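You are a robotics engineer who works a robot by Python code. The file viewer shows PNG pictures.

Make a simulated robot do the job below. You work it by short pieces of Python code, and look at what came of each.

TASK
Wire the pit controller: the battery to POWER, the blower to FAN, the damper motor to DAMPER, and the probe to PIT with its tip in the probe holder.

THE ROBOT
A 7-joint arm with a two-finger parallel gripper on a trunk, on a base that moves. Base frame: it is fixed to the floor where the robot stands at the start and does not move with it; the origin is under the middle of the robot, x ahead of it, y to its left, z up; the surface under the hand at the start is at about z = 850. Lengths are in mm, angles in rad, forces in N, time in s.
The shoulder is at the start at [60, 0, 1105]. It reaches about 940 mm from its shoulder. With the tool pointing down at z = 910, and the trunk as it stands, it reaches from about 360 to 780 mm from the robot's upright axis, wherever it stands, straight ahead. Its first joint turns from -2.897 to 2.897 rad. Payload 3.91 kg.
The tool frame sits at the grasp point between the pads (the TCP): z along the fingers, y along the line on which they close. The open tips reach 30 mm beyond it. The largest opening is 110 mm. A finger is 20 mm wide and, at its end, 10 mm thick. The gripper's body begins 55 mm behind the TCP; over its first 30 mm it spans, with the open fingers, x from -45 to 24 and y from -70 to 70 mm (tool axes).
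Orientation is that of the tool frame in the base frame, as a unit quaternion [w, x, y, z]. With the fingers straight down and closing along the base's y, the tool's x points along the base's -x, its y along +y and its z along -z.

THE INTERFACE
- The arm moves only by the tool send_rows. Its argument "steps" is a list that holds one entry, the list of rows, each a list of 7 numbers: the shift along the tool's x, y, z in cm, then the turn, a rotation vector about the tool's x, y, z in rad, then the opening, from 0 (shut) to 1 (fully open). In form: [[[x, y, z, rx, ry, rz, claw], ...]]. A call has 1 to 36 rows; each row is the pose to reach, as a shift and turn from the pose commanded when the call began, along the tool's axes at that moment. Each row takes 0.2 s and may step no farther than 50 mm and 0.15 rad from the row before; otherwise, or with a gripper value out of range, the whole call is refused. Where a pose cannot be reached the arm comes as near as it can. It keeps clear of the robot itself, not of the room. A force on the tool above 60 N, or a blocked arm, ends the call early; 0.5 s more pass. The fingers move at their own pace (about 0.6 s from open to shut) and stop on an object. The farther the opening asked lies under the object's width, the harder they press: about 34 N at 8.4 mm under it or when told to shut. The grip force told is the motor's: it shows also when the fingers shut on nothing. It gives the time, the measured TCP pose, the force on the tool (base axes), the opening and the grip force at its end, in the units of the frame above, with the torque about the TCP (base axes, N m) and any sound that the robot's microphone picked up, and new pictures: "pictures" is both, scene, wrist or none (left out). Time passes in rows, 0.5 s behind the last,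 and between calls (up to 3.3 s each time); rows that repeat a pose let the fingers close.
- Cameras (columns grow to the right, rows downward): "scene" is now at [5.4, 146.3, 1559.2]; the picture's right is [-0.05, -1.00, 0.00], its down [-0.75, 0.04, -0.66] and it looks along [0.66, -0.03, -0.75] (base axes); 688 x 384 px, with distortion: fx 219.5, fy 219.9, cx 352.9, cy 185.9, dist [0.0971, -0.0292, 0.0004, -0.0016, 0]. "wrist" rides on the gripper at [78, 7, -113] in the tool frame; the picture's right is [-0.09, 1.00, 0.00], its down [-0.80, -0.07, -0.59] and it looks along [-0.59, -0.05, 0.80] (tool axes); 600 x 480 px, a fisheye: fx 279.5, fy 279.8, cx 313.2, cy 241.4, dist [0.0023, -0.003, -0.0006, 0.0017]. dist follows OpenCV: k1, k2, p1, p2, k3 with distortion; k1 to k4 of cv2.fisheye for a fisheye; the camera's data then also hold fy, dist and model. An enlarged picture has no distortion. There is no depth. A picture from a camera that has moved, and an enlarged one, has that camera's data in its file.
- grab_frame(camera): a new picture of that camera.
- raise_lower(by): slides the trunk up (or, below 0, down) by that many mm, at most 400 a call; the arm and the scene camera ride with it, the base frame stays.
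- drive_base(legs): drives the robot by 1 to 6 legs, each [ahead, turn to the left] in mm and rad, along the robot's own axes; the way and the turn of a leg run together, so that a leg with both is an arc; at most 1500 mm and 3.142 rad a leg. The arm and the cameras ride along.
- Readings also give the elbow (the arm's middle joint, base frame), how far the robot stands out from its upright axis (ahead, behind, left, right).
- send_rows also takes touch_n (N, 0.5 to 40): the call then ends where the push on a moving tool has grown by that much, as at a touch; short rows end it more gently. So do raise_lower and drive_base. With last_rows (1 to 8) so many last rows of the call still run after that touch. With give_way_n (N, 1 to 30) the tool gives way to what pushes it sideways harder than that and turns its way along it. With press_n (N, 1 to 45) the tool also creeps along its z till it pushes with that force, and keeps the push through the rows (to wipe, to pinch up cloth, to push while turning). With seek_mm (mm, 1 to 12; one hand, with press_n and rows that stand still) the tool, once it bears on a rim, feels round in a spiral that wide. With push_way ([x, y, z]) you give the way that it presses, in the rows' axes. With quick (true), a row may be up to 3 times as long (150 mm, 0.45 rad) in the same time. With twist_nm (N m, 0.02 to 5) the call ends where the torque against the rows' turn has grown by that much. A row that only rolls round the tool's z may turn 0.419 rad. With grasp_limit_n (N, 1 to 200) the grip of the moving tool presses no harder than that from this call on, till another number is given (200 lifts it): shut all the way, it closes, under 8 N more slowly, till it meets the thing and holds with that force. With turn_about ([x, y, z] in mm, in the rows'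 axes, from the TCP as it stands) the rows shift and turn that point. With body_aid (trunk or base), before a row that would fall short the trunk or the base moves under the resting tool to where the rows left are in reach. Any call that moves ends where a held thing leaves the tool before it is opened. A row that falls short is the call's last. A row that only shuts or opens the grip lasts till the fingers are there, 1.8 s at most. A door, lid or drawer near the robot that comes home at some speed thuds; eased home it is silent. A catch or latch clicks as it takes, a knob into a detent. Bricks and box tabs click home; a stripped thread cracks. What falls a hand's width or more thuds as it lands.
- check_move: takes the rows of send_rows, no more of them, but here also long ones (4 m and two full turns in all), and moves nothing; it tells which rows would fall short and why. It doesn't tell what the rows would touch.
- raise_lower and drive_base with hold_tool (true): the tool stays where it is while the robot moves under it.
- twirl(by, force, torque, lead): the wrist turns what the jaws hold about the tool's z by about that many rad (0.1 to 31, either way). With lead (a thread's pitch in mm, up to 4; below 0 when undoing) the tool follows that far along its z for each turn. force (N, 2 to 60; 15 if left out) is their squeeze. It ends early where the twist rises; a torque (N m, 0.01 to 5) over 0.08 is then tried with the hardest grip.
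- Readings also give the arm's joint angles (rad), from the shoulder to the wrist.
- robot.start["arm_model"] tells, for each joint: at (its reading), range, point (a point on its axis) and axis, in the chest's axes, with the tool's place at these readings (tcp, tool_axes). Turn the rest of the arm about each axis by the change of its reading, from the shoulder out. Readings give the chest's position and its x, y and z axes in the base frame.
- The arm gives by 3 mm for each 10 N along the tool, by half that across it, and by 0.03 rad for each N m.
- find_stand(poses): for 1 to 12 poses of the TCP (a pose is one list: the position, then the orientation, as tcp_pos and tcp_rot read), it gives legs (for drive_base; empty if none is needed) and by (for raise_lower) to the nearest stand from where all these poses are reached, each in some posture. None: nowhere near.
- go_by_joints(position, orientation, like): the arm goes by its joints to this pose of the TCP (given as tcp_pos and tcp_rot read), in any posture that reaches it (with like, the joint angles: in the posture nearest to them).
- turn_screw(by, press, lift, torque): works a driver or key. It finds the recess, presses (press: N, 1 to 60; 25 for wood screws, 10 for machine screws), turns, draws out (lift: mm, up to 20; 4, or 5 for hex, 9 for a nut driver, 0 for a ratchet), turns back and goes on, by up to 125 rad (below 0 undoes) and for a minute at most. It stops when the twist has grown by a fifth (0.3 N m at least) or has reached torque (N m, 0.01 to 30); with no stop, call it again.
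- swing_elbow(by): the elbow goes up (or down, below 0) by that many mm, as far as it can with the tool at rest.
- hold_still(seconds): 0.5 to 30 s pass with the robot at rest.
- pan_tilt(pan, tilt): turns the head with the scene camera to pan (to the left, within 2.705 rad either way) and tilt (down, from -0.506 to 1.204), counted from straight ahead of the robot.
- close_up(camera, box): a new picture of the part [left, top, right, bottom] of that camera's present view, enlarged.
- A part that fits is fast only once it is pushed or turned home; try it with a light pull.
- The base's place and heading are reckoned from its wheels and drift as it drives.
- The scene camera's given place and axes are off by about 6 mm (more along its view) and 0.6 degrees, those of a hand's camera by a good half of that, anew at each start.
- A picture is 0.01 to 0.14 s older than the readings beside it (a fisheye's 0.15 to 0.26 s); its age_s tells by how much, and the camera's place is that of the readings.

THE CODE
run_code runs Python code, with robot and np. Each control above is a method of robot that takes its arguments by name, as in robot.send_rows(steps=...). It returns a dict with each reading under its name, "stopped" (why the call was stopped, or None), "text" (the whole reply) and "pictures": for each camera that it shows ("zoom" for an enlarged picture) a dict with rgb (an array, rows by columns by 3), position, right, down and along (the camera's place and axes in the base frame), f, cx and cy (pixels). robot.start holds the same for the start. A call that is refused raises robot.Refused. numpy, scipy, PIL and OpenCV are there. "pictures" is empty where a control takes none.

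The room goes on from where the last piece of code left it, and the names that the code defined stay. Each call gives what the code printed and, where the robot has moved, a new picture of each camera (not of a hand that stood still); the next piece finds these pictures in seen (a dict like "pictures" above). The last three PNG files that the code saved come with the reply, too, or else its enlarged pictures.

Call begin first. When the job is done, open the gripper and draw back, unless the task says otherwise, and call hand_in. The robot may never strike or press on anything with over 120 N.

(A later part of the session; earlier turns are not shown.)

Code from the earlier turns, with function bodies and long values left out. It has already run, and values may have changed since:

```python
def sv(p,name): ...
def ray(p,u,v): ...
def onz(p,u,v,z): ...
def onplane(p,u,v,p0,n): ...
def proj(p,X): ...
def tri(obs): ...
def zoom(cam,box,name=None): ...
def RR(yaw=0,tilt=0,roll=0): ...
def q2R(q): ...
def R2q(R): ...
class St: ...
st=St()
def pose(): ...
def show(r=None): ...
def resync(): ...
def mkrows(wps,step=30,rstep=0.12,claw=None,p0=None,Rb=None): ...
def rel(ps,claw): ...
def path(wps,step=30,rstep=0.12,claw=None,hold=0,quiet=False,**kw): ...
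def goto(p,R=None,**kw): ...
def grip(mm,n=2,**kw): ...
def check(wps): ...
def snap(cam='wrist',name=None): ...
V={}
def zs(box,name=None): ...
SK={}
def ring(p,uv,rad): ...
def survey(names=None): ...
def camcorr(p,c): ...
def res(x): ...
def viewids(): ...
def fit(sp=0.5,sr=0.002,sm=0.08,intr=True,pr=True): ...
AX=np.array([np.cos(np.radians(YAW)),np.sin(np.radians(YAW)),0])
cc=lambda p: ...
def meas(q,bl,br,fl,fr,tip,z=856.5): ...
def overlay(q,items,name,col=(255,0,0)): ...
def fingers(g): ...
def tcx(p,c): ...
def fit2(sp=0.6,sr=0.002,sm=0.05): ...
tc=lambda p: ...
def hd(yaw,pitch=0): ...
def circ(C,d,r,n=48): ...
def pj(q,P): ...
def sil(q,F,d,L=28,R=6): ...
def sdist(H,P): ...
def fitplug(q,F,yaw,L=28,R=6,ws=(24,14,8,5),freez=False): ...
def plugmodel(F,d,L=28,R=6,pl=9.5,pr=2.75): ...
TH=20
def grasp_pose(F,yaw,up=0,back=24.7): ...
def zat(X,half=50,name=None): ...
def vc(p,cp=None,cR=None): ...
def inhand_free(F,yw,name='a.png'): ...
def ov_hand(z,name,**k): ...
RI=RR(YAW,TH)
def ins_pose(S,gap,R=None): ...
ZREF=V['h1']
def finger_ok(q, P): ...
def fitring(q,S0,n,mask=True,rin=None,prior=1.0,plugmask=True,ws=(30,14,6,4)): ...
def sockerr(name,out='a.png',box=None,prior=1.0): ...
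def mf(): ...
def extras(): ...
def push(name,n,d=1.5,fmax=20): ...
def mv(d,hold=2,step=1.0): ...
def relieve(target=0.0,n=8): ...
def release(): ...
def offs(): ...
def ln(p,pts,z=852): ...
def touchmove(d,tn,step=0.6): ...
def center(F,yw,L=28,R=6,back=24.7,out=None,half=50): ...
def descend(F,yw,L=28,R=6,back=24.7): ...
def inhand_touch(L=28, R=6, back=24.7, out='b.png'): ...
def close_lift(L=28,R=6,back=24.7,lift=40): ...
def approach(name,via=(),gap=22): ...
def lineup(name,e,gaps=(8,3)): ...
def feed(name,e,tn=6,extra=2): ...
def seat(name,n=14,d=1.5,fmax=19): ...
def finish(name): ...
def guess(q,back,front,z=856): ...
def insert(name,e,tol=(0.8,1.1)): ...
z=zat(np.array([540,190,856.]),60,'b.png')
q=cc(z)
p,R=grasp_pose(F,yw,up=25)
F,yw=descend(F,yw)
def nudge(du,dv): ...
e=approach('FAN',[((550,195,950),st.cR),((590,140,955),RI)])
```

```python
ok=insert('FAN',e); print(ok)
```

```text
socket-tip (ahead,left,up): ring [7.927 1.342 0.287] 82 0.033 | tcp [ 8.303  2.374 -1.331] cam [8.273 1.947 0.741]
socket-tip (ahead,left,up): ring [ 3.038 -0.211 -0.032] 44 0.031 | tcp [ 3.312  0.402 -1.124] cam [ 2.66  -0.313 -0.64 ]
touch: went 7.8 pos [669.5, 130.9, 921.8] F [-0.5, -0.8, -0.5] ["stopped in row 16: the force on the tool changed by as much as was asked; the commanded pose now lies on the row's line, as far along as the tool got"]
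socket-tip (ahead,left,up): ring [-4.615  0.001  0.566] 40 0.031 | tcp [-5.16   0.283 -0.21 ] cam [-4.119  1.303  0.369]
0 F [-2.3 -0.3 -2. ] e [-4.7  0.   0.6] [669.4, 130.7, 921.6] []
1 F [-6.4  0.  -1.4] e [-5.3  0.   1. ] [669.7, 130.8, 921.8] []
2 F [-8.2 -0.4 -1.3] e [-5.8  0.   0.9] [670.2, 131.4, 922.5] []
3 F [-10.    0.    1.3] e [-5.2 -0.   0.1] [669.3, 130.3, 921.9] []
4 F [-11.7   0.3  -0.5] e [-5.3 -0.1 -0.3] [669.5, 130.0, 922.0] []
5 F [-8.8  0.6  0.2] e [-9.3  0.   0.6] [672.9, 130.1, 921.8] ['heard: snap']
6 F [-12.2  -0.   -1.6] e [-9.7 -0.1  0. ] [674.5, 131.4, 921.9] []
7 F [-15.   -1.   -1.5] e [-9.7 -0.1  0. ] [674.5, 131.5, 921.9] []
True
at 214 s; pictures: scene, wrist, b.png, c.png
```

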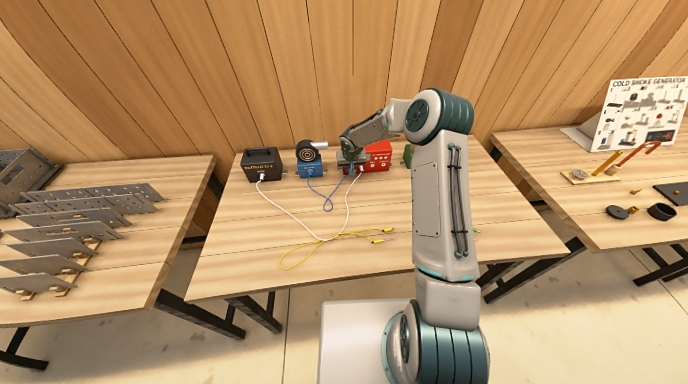

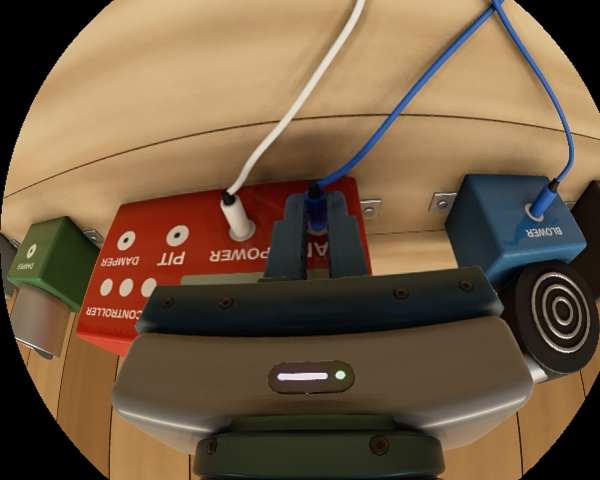

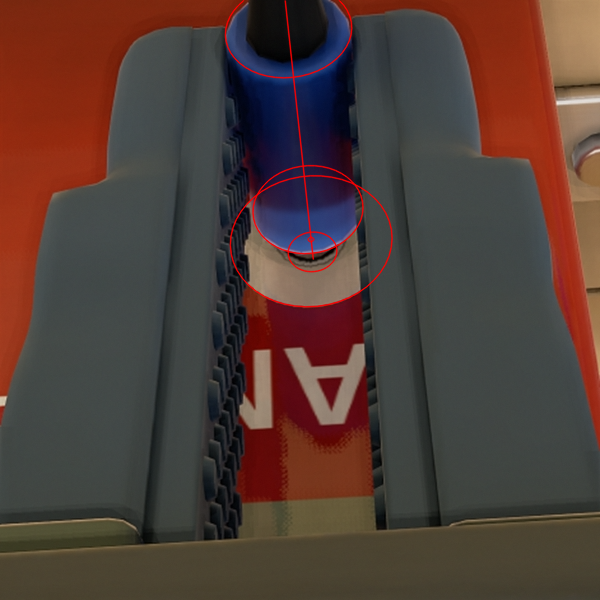

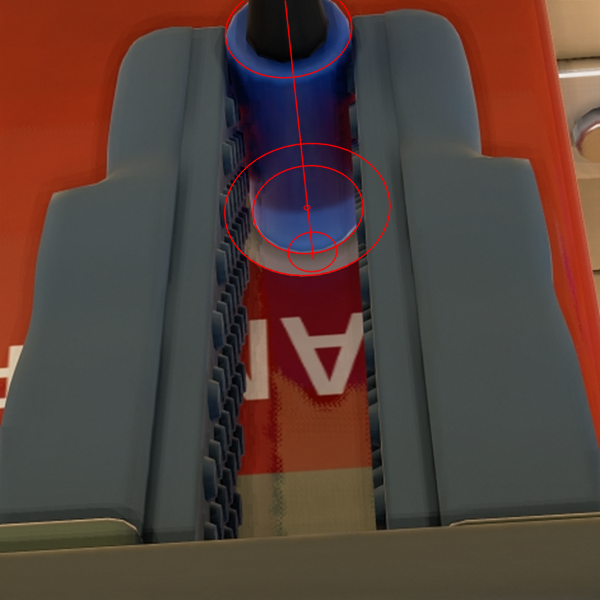

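```python
z=finish('FAN')
G=np.array([378,-285,856.]); pg=G+55*hd(-125); pg[2]=940
wp=[((520,0,1010),RR(-40,TH)),((400,-250,990),RR(-110,10)),(pg,RR(-125,0))]
check(wp)
path(wp,step=30,hold=3); offs(); print(st.r['joint angles'])
z=zat(G,60,'b.png'); V['g0']=z
```

```text
F [-0.4  1.4  0.5] [674.1, 131.3, 921.4] []
F [ 2.4 -0.   0.6] [674.1, 131.3, 921.4] []
socket-tip (ahead,left,up): ring [-9.813 -0.008  0.282] 17 0.014 | tcp [-10.181  -0.05   -0.222] cam [-9.452  1.341  0.837]
rest force [ 0.42 -0.06 -1.43]
t 227.4 pos [632.7, 127.9, 982.5] rot [0.174, -0.042, 0.984, 0.01] F [-0.6, -0.4, 0.9] M [-0.02, -0.01, 0.01] gap 25.8 gf 0.2 stop None
    ['mean force: [-0.11, 0.23, 0.6]', "joints allow a turn about the tool's z of: [3.665, -4.014]"]
meas-cmd [-1.318 -0.284  0.914] [ 5.145 -0.755  1.209]
every row is in reach
t 232.5 pos [343.5, -331.0, 940.5] rot [0.0, 0.887, 0.462, 0.001] F [-0.2, -0.8, -1.2] M [0.04, 0.01, 0.02] gap 25.8 gf 0.1 stop None
    ['mean force: [-0.33, -0.04, -0.06]', "joints allow a turn about the tool's z of: [2.618, -5.236]"]
meas-cmd [-2.953 -0.947  0.5  ] [ 0.923 -1.774  0.456]
[0.951, 0.503, 0.106, 2.07, -0.091, 0.572, 1.4]
at 233 s; pictures: scene, wrist, a.png, b.png
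```

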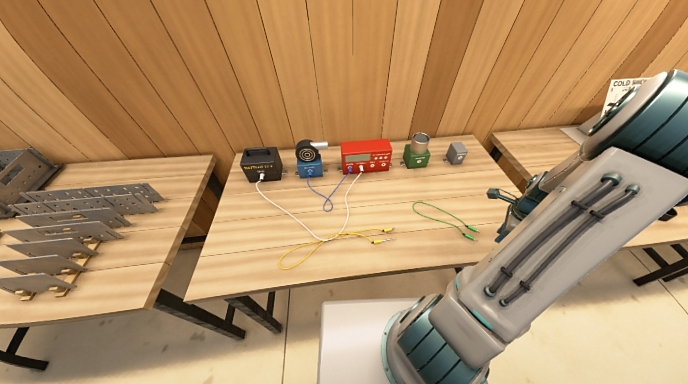

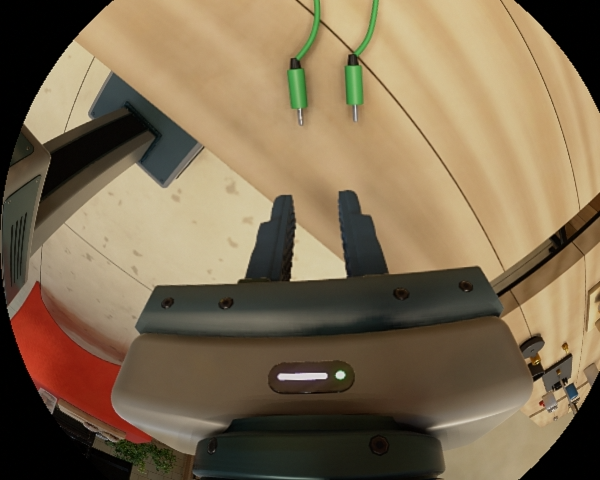

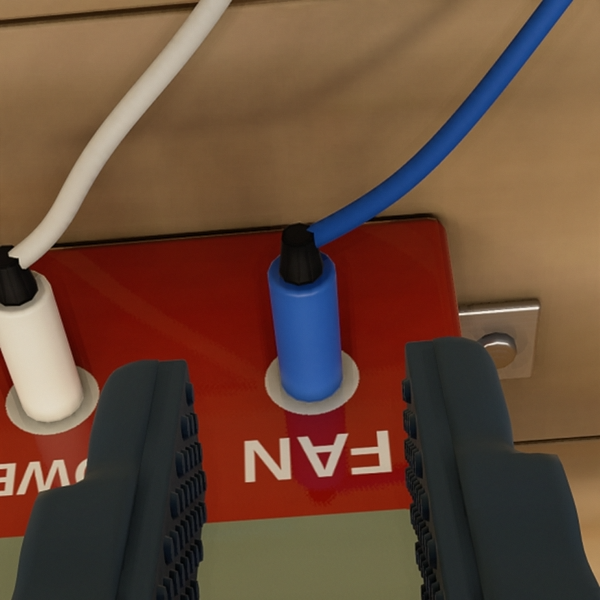

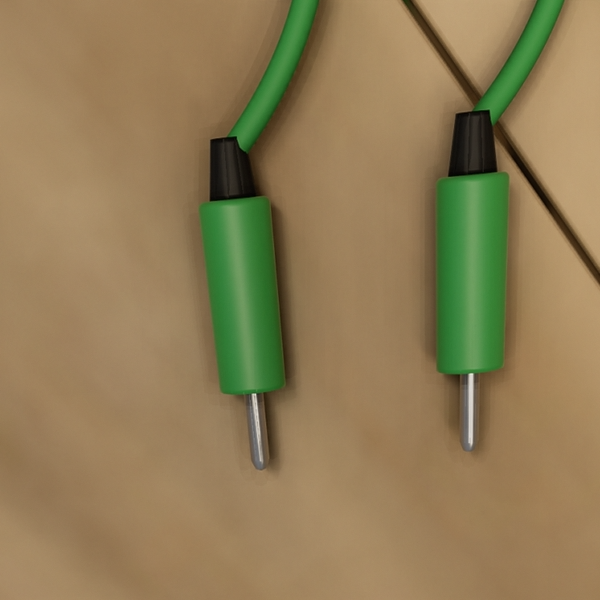

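```python
q=cc(z)
F1,d1=meas(q,(199,206),(270,199),(221,391),(285,386),(261,470),855.5)
F2,d2=meas(q,(437,181),(509,175),(437,371),(502,367),(468,451),855.5)
print('pin dia',np.linalg.norm(onz(q,246,420,855.5)-onz(q,267,418,855.5)))
for Rb in (5.5,5.75,6):
  for Lb in (28,):
    print(Rb,Lb,fitplug(q,F1,-126,Lb,Rb,freez=True),fitplug(q,F2,-126,Lb,Rb,freez=True))
# the sockets' holes
z=V['a1']; q1=cc(z)
for n,(a,b) in dict(FAN=((455,254),(474,254)),POWER=((324,270),(343,270)),PIT=((202,286),(214,286)),DAMPER=((80,301),(92,301))).items(): print(n,np.linalg.norm(onplane(q1,*a,SK[n],AX)-onplane(q1,*b,SK[n],AX)))
```

```text
dia 11.736724081456778 11.598960236679924 len 27.511187097750312 pin 13.838215042056744 front [ 367.16  -284.526  855.5  ] head -125.21128292903293
dia 11.626521615286785 11.553908026145265 len 27.617844719779807 pin 13.630311605453286 front [ 398.939 -306.906  855.5  ] head -125.42060917022641
pin dia 3.8747545958344283
5.5 28 (array([ 367.838, -284.864,  868.482]), np.float64(-125.03296618250809), 0.09669842865365563) (array([ 397.846, -305.887,  866.849]), np.float64(-125.04956609932734), 0.1658888015577588)
5.75 28 (array([ 367.227, -284.482,  856.988]), np.float64(-125.04371125450784), 0.5109225324965312) (array([ 398.879, -306.674,  856.869]), np.float64(-125.14373566278493), 0.502235477064467)
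6 28 (array([ 367.013, -284.511,  854.401]), np.float64(-125.06312995033214), 0.49739350712183406) (array([ 399.09 , -307.005,  854.243]), np.float64(-125.0425370803581), 0.5017257401970205)
FAN 7.121449194796855
POWER 7.441533945403525
PIT 4.904491987149885
DAMPER 5.1150735643907
at 233 s; pictures: none, as the robot has not moved
```

```python
st.pl=14.0; st.pr=2.0
Fg1=np.r_[F2[:2],856]; Fg2=np.r_[F1[:2],856]
p,R=grasp_pose(Fg1,-125.1,up=25); path([(p+[0,0,30],R),(p,R)],step=15,hold=2)
F,yw=descend(Fg1,-125.1)
close_lift()
```

```text
t 234.8 pos [410.5, -288.1, 906.8] rot [0.08, 0.874, 0.455, -0.153] F [0.1, 0.0, 1.0] M [-0.04, -0.02, -0.01] gap 25.8 gf 0.1 stop None
    ['mean force: [0.29, 0.06, -0.29]', "joints allow a turn about the tool's z of: [2.269, -5.585]"]
plug [ 400.364 -306.491  856.   ] -125.1 fit 0.49 cmd frame [ 402.613 -304.557  855.205] -125.2
plug [ 399.665 -305.871  853.26 ] -125.2 fit 0.49 cmd frame [ 401.342 -304.976  855.38 ] -125.4
touch: went 4.2 pos [414.1, -285.4, 881.4] F [0.6, -0.2, 1.0] ["stopped in row 11: the force on the tool changed by as much as was asked; the commanded pose now lies on the row's line, as far along as the tool got"]
ahead 24.87 side 0.44 yawerr 0.33 fit 0.5 free dz -0.03
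ahead 23.89 side 0.12 yawerr 0.36 fit 0.51 free dz -0.17
t 241.6 pos [413.9, -287.3, 882.1] rot [0.079, 0.875, 0.451, -0.154] F [0.1, 0.0, 0.9] M [0.02, -0.01, -0.01] gap 10.2 gf 34.0 stop None
    ['mean force: [-0.16, 0.21, 0.09]', "joints allow a turn about the tool's z of: [2.269, -5.585]"]
t 242.9 pos [414.0, -286.4, 924.5] rot [0.079, 0.875, 0.451, -0.154] F [0.3, 0.7, -0.9] M [0.02, -0.01, 0.01] gap 10.2 gf 33.8 stop None
    ['mean force: [-0.23, 0.33, 0.11]', "joints allow a turn about the tool's z of: [2.269, -5.585]"]
[-13.419  -0.05   32.991] [-0.94   0.     0.342]
at 243 s; pictures: scene, wrist, a.png, b.png, c.png
```

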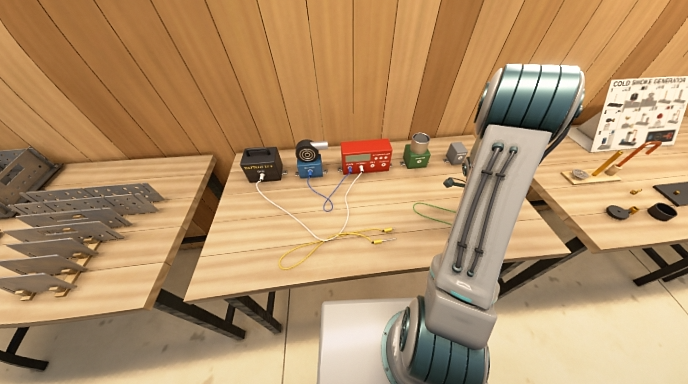

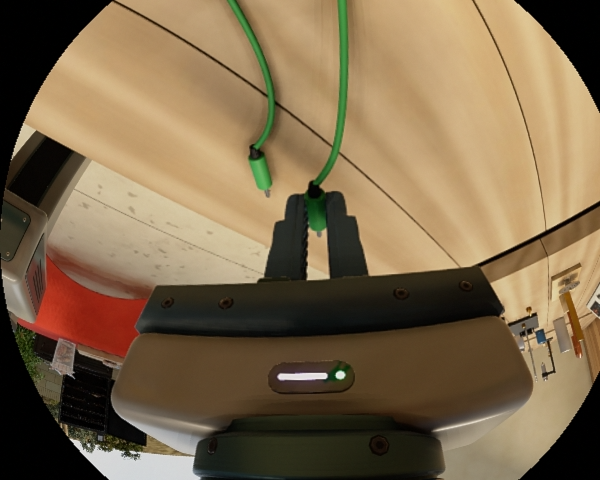

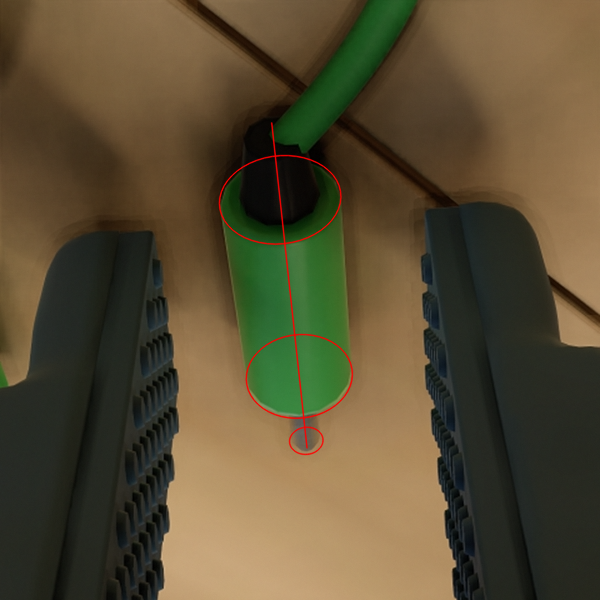

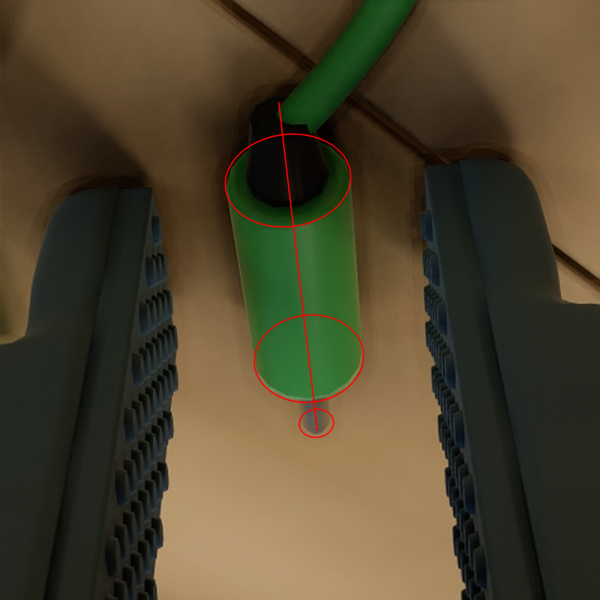

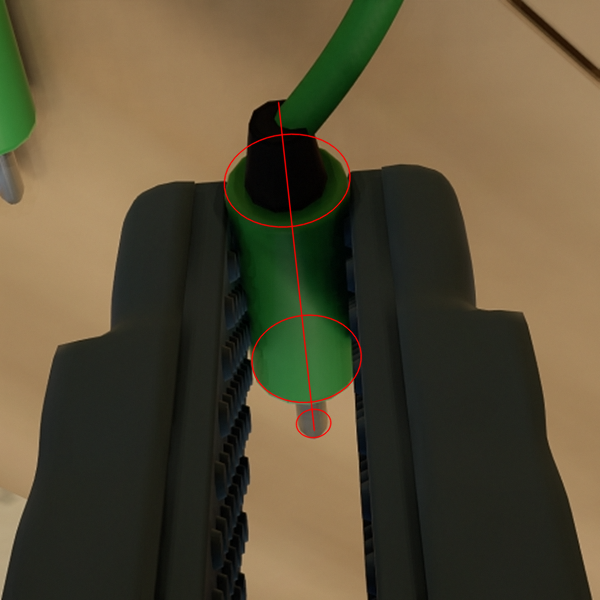

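```python
nudge(0,2)
e=approach('DAMPER',[((480,-290,965),RR(-90,TH)),((580,-170,965),RR(-30,TH)),((600,-50,955),RI)])
```

```text
every row is in reach
t 251.1 pos [650.1, -23.3, 920.0] rot [0.172, -0.042, 0.984, 0.007] F [-0.4, -0.5, 0.2] M [0.02, 0.04, -0.02] gap 10.2 gf 33.5 stop None
    ['mean force: [-0.34, -0.21, -0.49]', "joints allow a turn about the tool's z of: [4.014, -3.84]"]
meas-cmd [-1.538 -2.273 -0.529] [-0.925  2.93   0.198]
[0.447, 0.791, 0.539, 1.766, -0.817, 0.426, 0.515]
socket-tip (ahead,left,up): ring [22.761  0.731  1.02 ] 112 0.033 | tcp [23.802  2.139  0.715] cam [23.635  1.414  0.84 ]
at 251 s; pictures: scene, wrist, a.png
```

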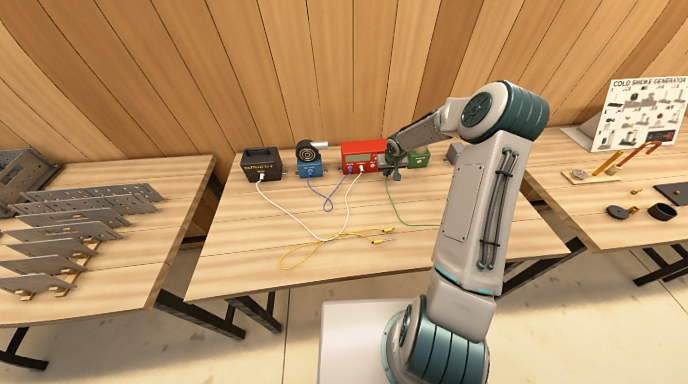

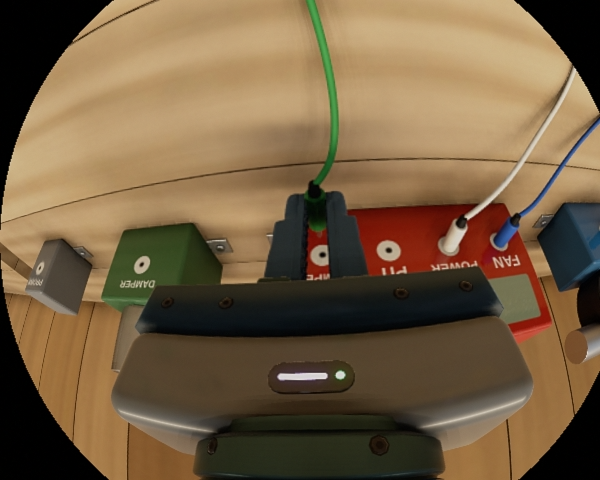

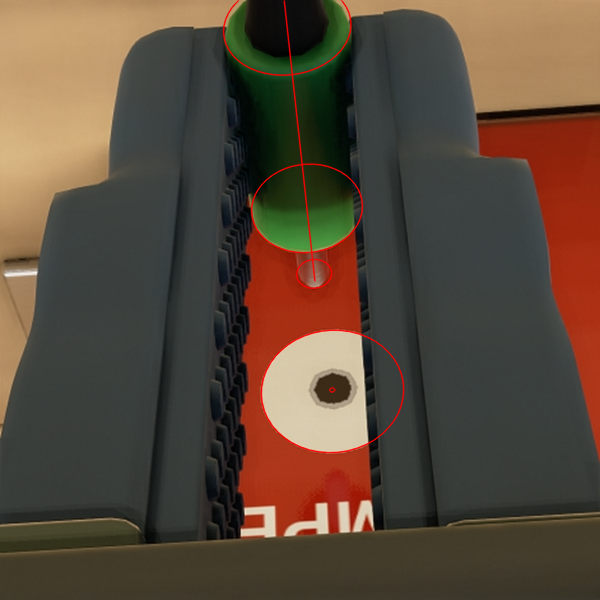

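```python
ok=insert('DAMPER',e,tol=(0.7,0.9)); print(ok)
```

```text
socket-tip (ahead,left,up): ring [ 8.32   0.002 -0.377] 65 0.034 | tcp [ 8.128  0.67  -1.733] cam [ 9.747  0.282 -0.708]
socket-tip (ahead,left,up): ring [ 2.857 -0.269 -0.295] 47 0.032 | tcp [ 3.336  0.978 -1.447] cam [ 2.727  0.08  -0.08 ]
touch: went 10.7 pos [681.0, -18.6, 920.4] F [-1.5, 0.2, 0.0] ["stopped in row 24: the force on the tool changed by as much as was asked; the commanded pose now lies on the row's line, as far along as the tool got"]
socket-tip (ahead,left,up): ring [-8.117 -0.07   0.027] 24 0.016 | tcp [-7.33   0.094  0.284] cam [-8.89  -0.103  1.023]
0 F [-4.7  0.7 -2. ] e [-7.7 -0.1 -0.3] [681.0, -18.8, 920.5] []
1 F [-6.9  1.  -1.7] e [-7.6 -0.1 -0.5] [681.2, -18.8, 920.6] []
2 F [-8.9 -0.  -1. ] e [-9.1 -0.1  0.1] [683.2, -18.4, 922.3] []
3 F [-10.6  -0.5  -0.9] e [-9.3 -0.1 -0.2] [682.3, -18.3, 921.6] []
4 F [-8.9 -0.3  0.6] e [-12.4  -0.1   0.3] [686.2, -17.9, 921.1] []
5 F [-9.4 -0.4  0.7] e [-13.3  -0.1  -0.1] [687.3, -18.1, 921.0] ['heard: snap']
6 F [-11.9  -0.1   1.5] e [-14.8  -0.1   0.5] [688.4, -18.1, 922.5] []
7 F [-14.3   0.2   1.8] e [-14.7  -0.1   0.4] [688.5, -18.1, 922.6] []
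True
at 267 s; pictures: scene, wrist, b.png, c.png
```

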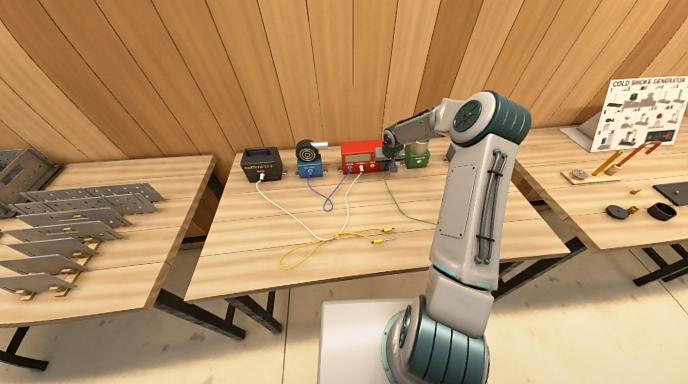

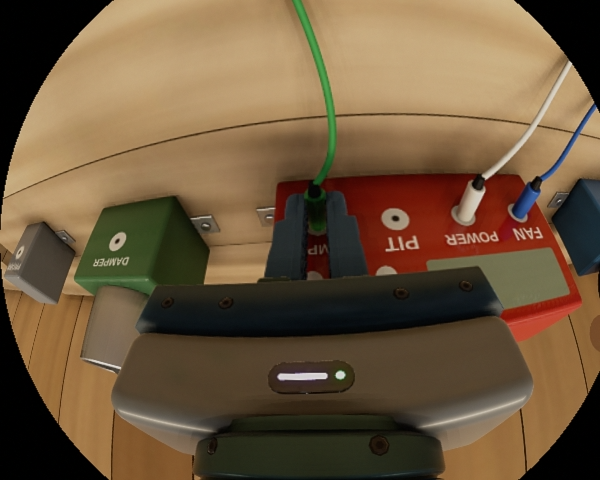

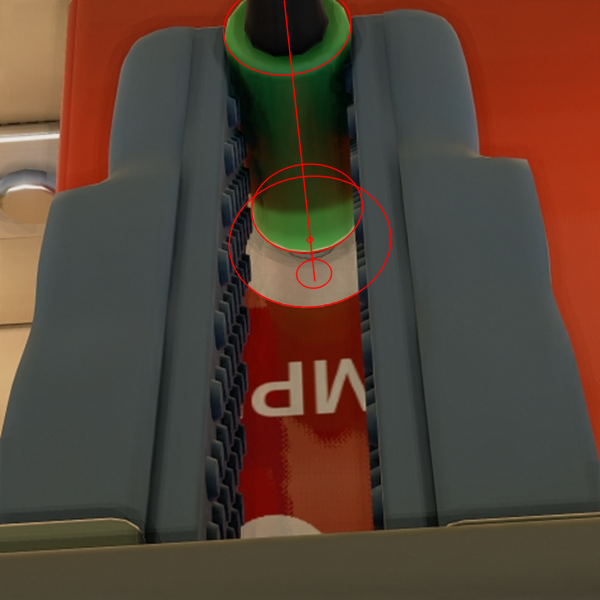

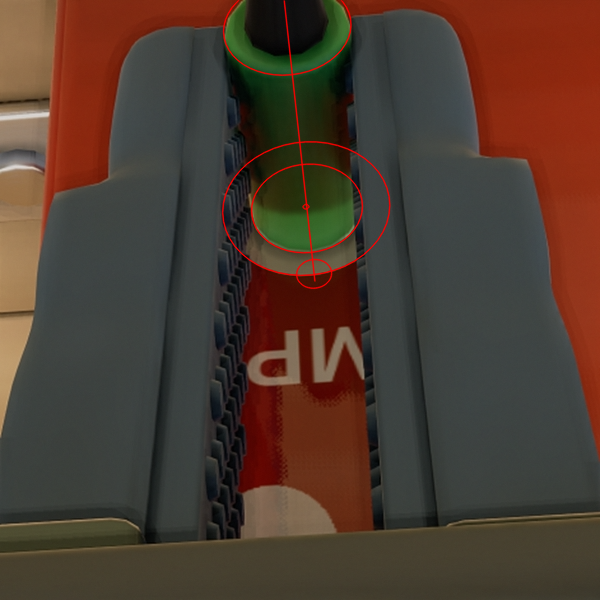

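```python
z=finish('DAMPER')
path([((520,-150,1000),RR(-60,TH)),((400,-260,965),RR(-125,TH))],step=25,hold=3); offs()
z=zat(Fg2,80,'b.png')
```

```text
F [ 2.4 -0.5  0. ] [688.1, -18.2, 922.1] []
socket-tip (ahead,left,up): ring [-14.263  -0.074   0.275] 11 0.029 | tcp [-14.655   0.274  -1.642] cam [-13.883   1.057   0.495]
rest force [0.13 0.24 1.08]
t 277.0 pos [645.3, -22.6, 982.9] rot [0.174, -0.041, 0.984, 0.008] F [0.3, 0.3, -0.2] M [-0.03, -0.01, -0.01] gap 26.3 gf 0.0 stop None
    ['mean force: [0.12, 0.32, 0.1]', "joints allow a turn about the tool's z of: [4.014, -3.665]"]
meas-cmd [-0.942 -1.612  1.543] [ 1.558 -0.908 -1.452]
t 281.6 pos [399.3, -259.5, 965.3] rot [0.079, 0.873, 0.456, -0.153] F [0.1, -0.1, -0.3] M [0.02, 0.01, -0.03] gap 26.3 gf 0.0 stop None
    ['mean force: [-0.16, 0.13, 0.23]', "joints allow a turn about the tool's z of: [2.269, -5.585]"]
meas-cmd [-0.7  0.5  0.3] [ 3.304 -0.353  2.5  ]
at 282 s; pictures: scene, wrist, a.png, b.png
```

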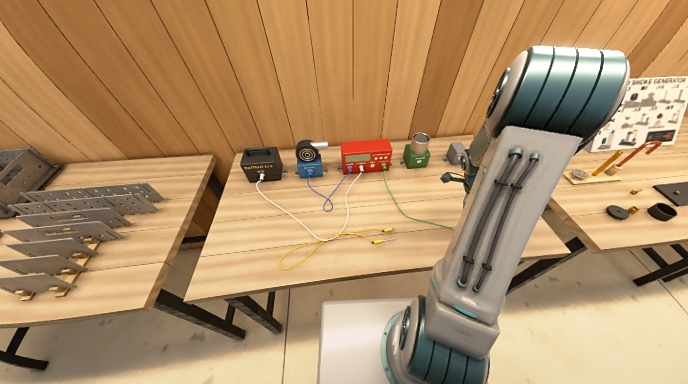

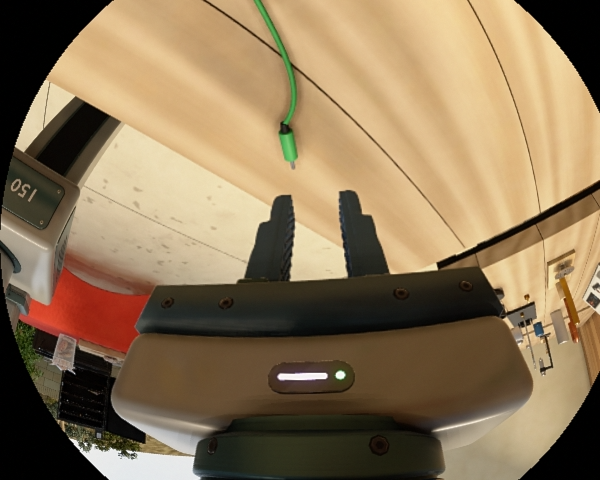

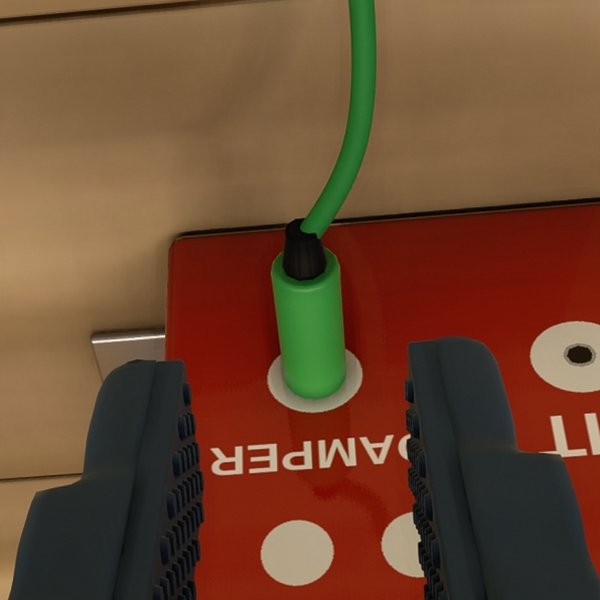

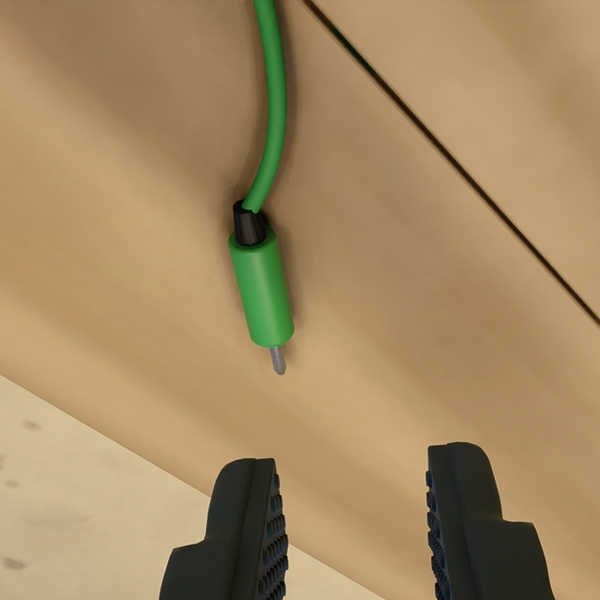

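```python
q=cc(z); F,yw,e=fitplug(q,*guess(q,(251,240),(272,331)),ws=(10,6,4)); print(F,yw,e)
F[2]=856
p,R=grasp_pose(F,yw,up=25); goto(p,R,step=15,hold=2)
F,yw=descend(F,yw)
close_lift()
```

```text
[ 361.353 -276.126  855.999] -123.13941901107054 0.5082435993242227
t 283.1 pos [374.8, -257.0, 906.3] rot [0.08, 0.867, 0.468, -0.152] F [0.0, 0.1, 0.0] M [-0.04, 0.01, 0.01] gap 26.3 gf 0.1 stop None
    ['mean force: [0.23, 0.15, -0.12]', "joints allow a turn about the tool's z of: [2.443, -5.76]"]
plug [ 360.159 -276.454  856.001] -123.1 fit 0.48 cmd frame [ 361.484 -275.821  856.085] -122.9
plug [ 361.363 -275.497  856.001] -123.1 fit 0.5 cmd frame [ 362.798 -274.84   856.434] -123.1
touch: went 5.8 pos [375.2, -255.2, 880.9] F [0.3, 0.0, 0.5] ["stopped in row 11: the force on the tool changed by as much as was asked; the commanded pose now lies on the row's line, as far along as the tool got"]
ahead 25.13 side 1.06 yawerr -0.23 fit 0.5 free dz 0.13
ahead 23.43 side 0.39 yawerr -0.27 fit 0.5 free dz -0.38
t 289.8 pos [375.7, -256.0, 883.0] rot [0.081, 0.866, 0.469, -0.153] F [0.2, 0.3, -0.2] M [-0.02, -0.01, 0.0] gap 10.8 gf 33.9 stop None
    ['mean force: [0.24, -0.01, 0.11]', "joints allow a turn about the tool's z of: [2.443, -5.76]"]
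t 291.1 pos [376.3, -256.3, 922.5] rot [0.081, 0.866, 0.469, -0.153] F [0.1, 0.5, 0.6] M [0.01, 0.0, -0.05] gap 10.8 gf 34.0 stop None
    ['mean force: [-0.12, 0.39, 0.51]', "joints allow a turn about the tool's z of: [2.443, -5.76]"]
[-12.987  -0.05   32.835] [-0.94   0.     0.342]
at 291 s; pictures: scene, wrist, a.png, b.png, c.png
```

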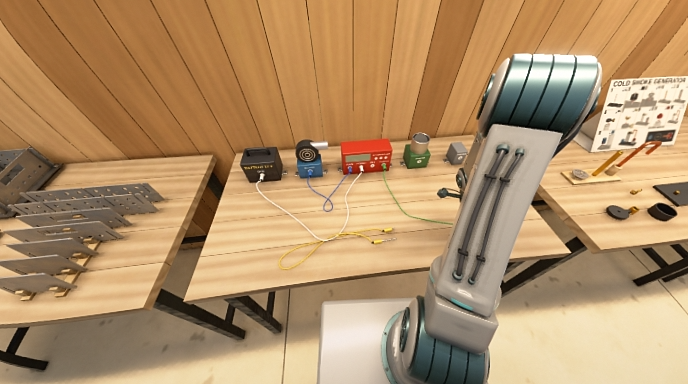

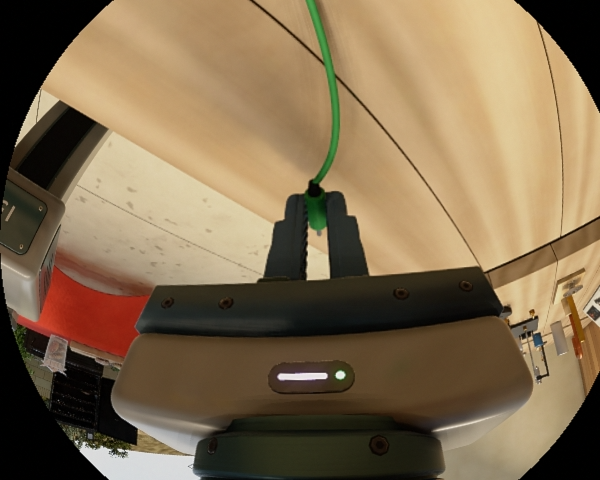

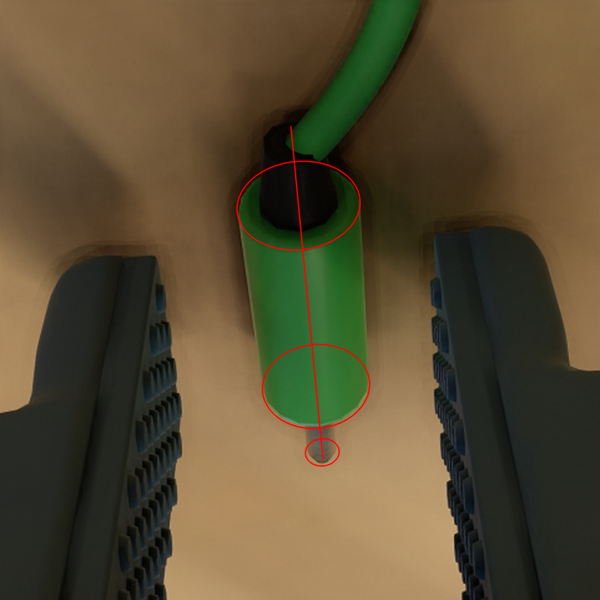

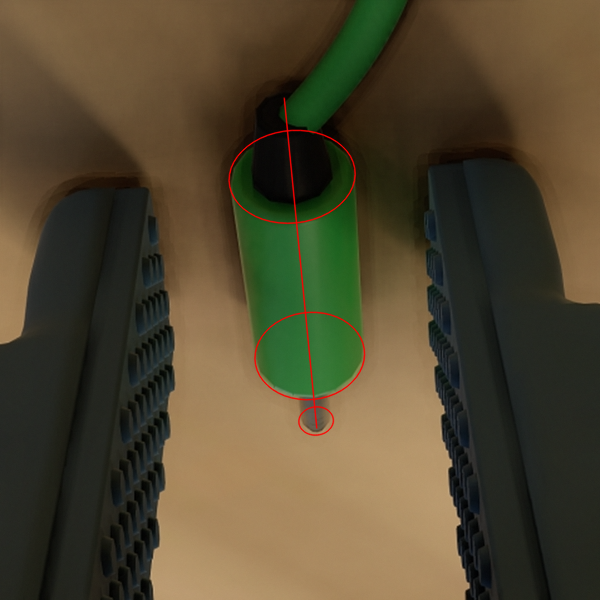

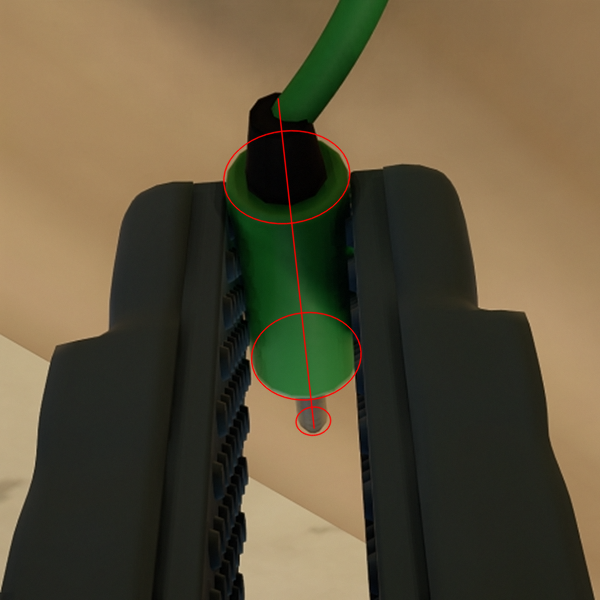

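```python
nudge(-1,-2)
e=approach('damp',[((460,-250,955),RR(-90,TH)),((570,-220,955),RR(-25,TH))])
```

```text
every row is in reach
t 298.4 pos [664.4, -182.0, 921.0] rot [0.172, -0.041, 0.984, 0.009] F [0.3, 0.3, -0.4] M [0.01, 0.02, -0.02] gap 10.9 gf 34.2 stop None
    ['mean force: [-0.02, 0.29, 0.11]', "joints allow a turn about the tool's z of: [4.189, -3.316]"]
meas-cmd [-1.556 -1.542  0.114] [ 3.359  3.112 -1.076]
[0.796, 0.932, 0.702, 1.583, -0.773, 0.555, 0.127]
socket-tip (ahead,left,up): ring [21.677  0.878 -0.248] 116 0.033 | tcp [23.755  1.374  0.053] cam [22.549  0.481  0.204]
at 298 s; pictures: scene, wrist, a.png
```

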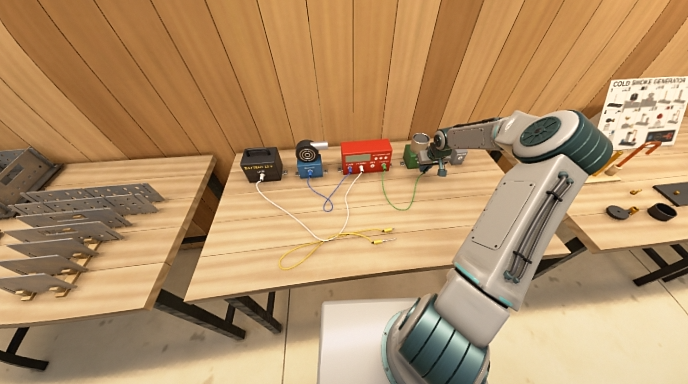

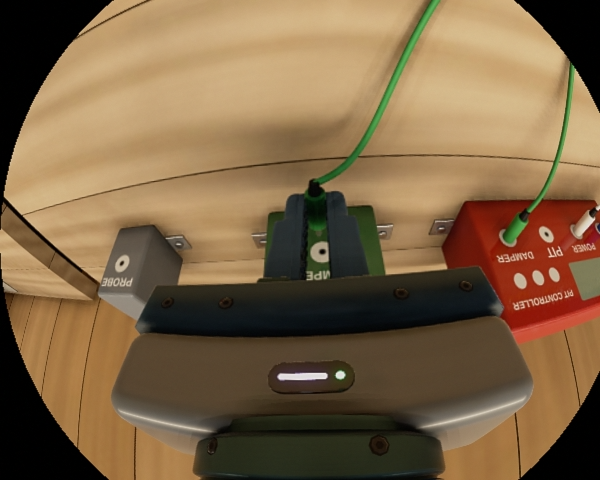

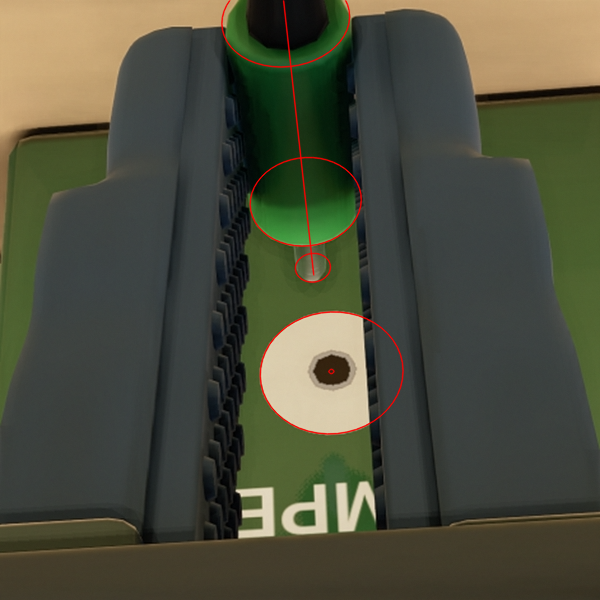

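```python
ok=insert('damp',e,tol=(0.7,0.9)); print(ok)
```

```text
socket-tip (ahead,left,up): ring [ 8.11  -0.456  0.731] 66 0.033 | tcp [ 8.068 -0.219 -0.686] cam [10.029  0.574 -0.371]
socket-tip (ahead,left,up): ring [ 3.379 -0.488  0.203] 59 0.033 | tcp [ 4.124 -0.591 -0.995] cam [ 3.951 -0.154 -0.803]
touch: went 10.9 pos [694.7, -177.7, 920.9] F [0.3, 0.3, 0.4] ["stopped in row 23: the force on the tool changed by as much as was asked; the commanded pose now lies on the row's line, as far along as the tool got"]
socket-tip (ahead,left,up): ring [-7.375 -0.08  -0.335] 28 0.031 | tcp [-6.747 -0.373  0.133] cam [-8.024  0.699 -0.551]
0 F [-4.2  1.5  0.6] e [-7.1 -0.1 -0.5] [694.7, -177.7, 920.8] []
1 F [-6.6  1.3  1.4] e [-7.  -0.1 -0.7] [695.0, -177.7, 920.9] []
2 F [-8.2 -0.   1.3] e [-8.  -0.1 -0.5] [696.0, -178.6, 921.1] []
3 F [-10.9   1.6   1.6] e [-8.4 -0.1 -0.7] [697.0, -179.3, 921.9] []
4 F [-8.9  1.4  0.9] e [-11.4  -0.   -0.5] [699.4, -178.5, 920.8] []
5 F [-9.4  2.  -0.8] e [-12.7  -0.   -0.8] [701.5, -177.5, 921.2] ['heard: snap']
6 F [-12.    2.1   1.2] e [-12.7  -0.   -0.8] [701.5, -177.5, 921.2] []
7 F [-14.4   0.8   1.2] e [-13.4  -0.   -0.4] [701.5, -177.4, 921.3] []
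True
at 314 s; pictures: scene, wrist, b.png, c.png
```

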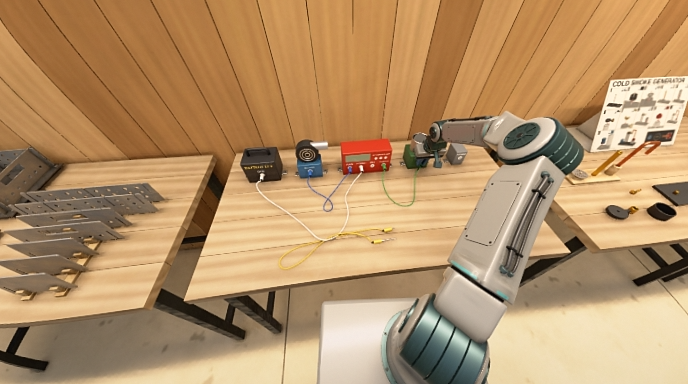

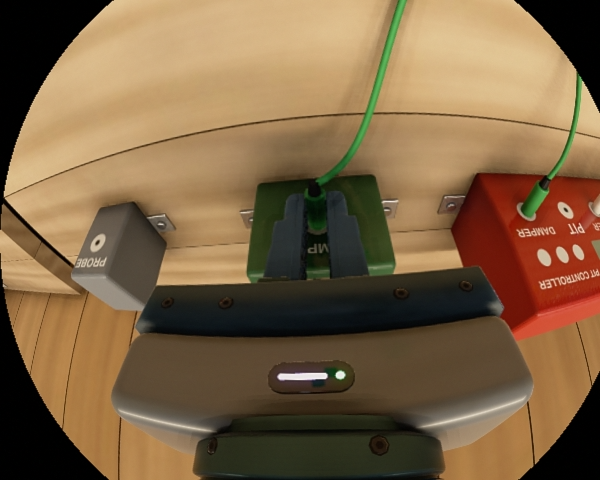

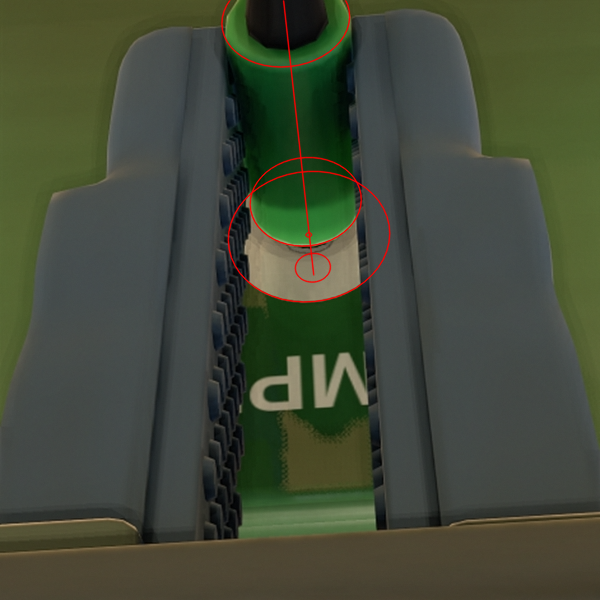

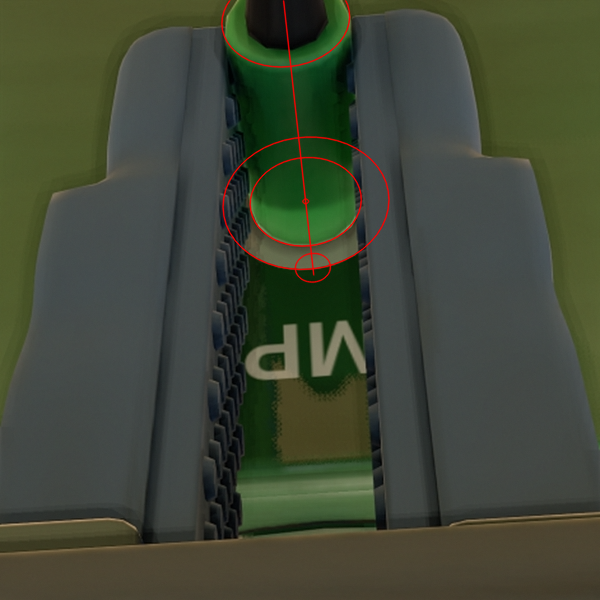

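```python
z=finish('damp')
s5=zoom('scene',[270,205,410,285],'c.png')
Y=np.array([385,5,856.]); pg=Y+55*hd(-80); pg[2]=950
for yy in [(np.array([408,-12,856.]),-80),(np.array([362,8,856.]),-80)]: check([grasp_pose(*yy,up=25),grasp_pose(*yy)])
wp=[((520,-120,1010),RR(-40,10)),(pg,RR(-80,0))]
check(wp)
path(wp,step=25,hold=3); offs(); print(st.r['joint angles'])
z=zat(Y,70,'b.png'); V['y0']=z
```

```text
F [ 2.1 -0.5  0.4] [701.1, -177.4, 920.8] []
socket-tip (ahead,left,up): ring [-13.313  -0.021  -0.223] 13 0.027 | tcp [-13.418  -0.102  -0.041] cam [-13.21   -0.032  -0.62 ]
rest force [ 0.29 -0.02 -1.45]
t 323.8 pos [659.2, -180.9, 982.9] rot [0.173, -0.042, 0.984, 0.01] F [-0.3, -0.9, -0.7] M [0.01, 0.01, -0.01] gap 25.5 gf 0.0 stop None
    ['mean force: [-0.25, -0.55, 0.11]', "joints allow a turn about the tool's z of: [4.189, -3.316]"]
meas-cmd [-0.086 -0.079  0.776] [5.063 1.212 1.224]
every row is in reach
every row is in reach
every row is in reach
t 327.3 pos [394.3, -48.7, 952.6] rot [-0.004, 0.643, 0.766, 0.0] F [-0.3, -0.4, 0.4] M [0.01, -0.02, 0.01] gap 25.5 gf 0.1 stop None
    ['mean force: [0.02, -0.04, 0.17]', "joints allow a turn about the tool's z of: [2.967, -5.411]"]
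meas-cmd [-0.251  0.464  2.6  ] [ 5.142  6.128 -0.382]
[0.562, 0.337, 0.457, 2.382, -0.314, 0.48, 1.552]
at 327 s; pictures: scene, wrist, a.png, c.png, b.png
```

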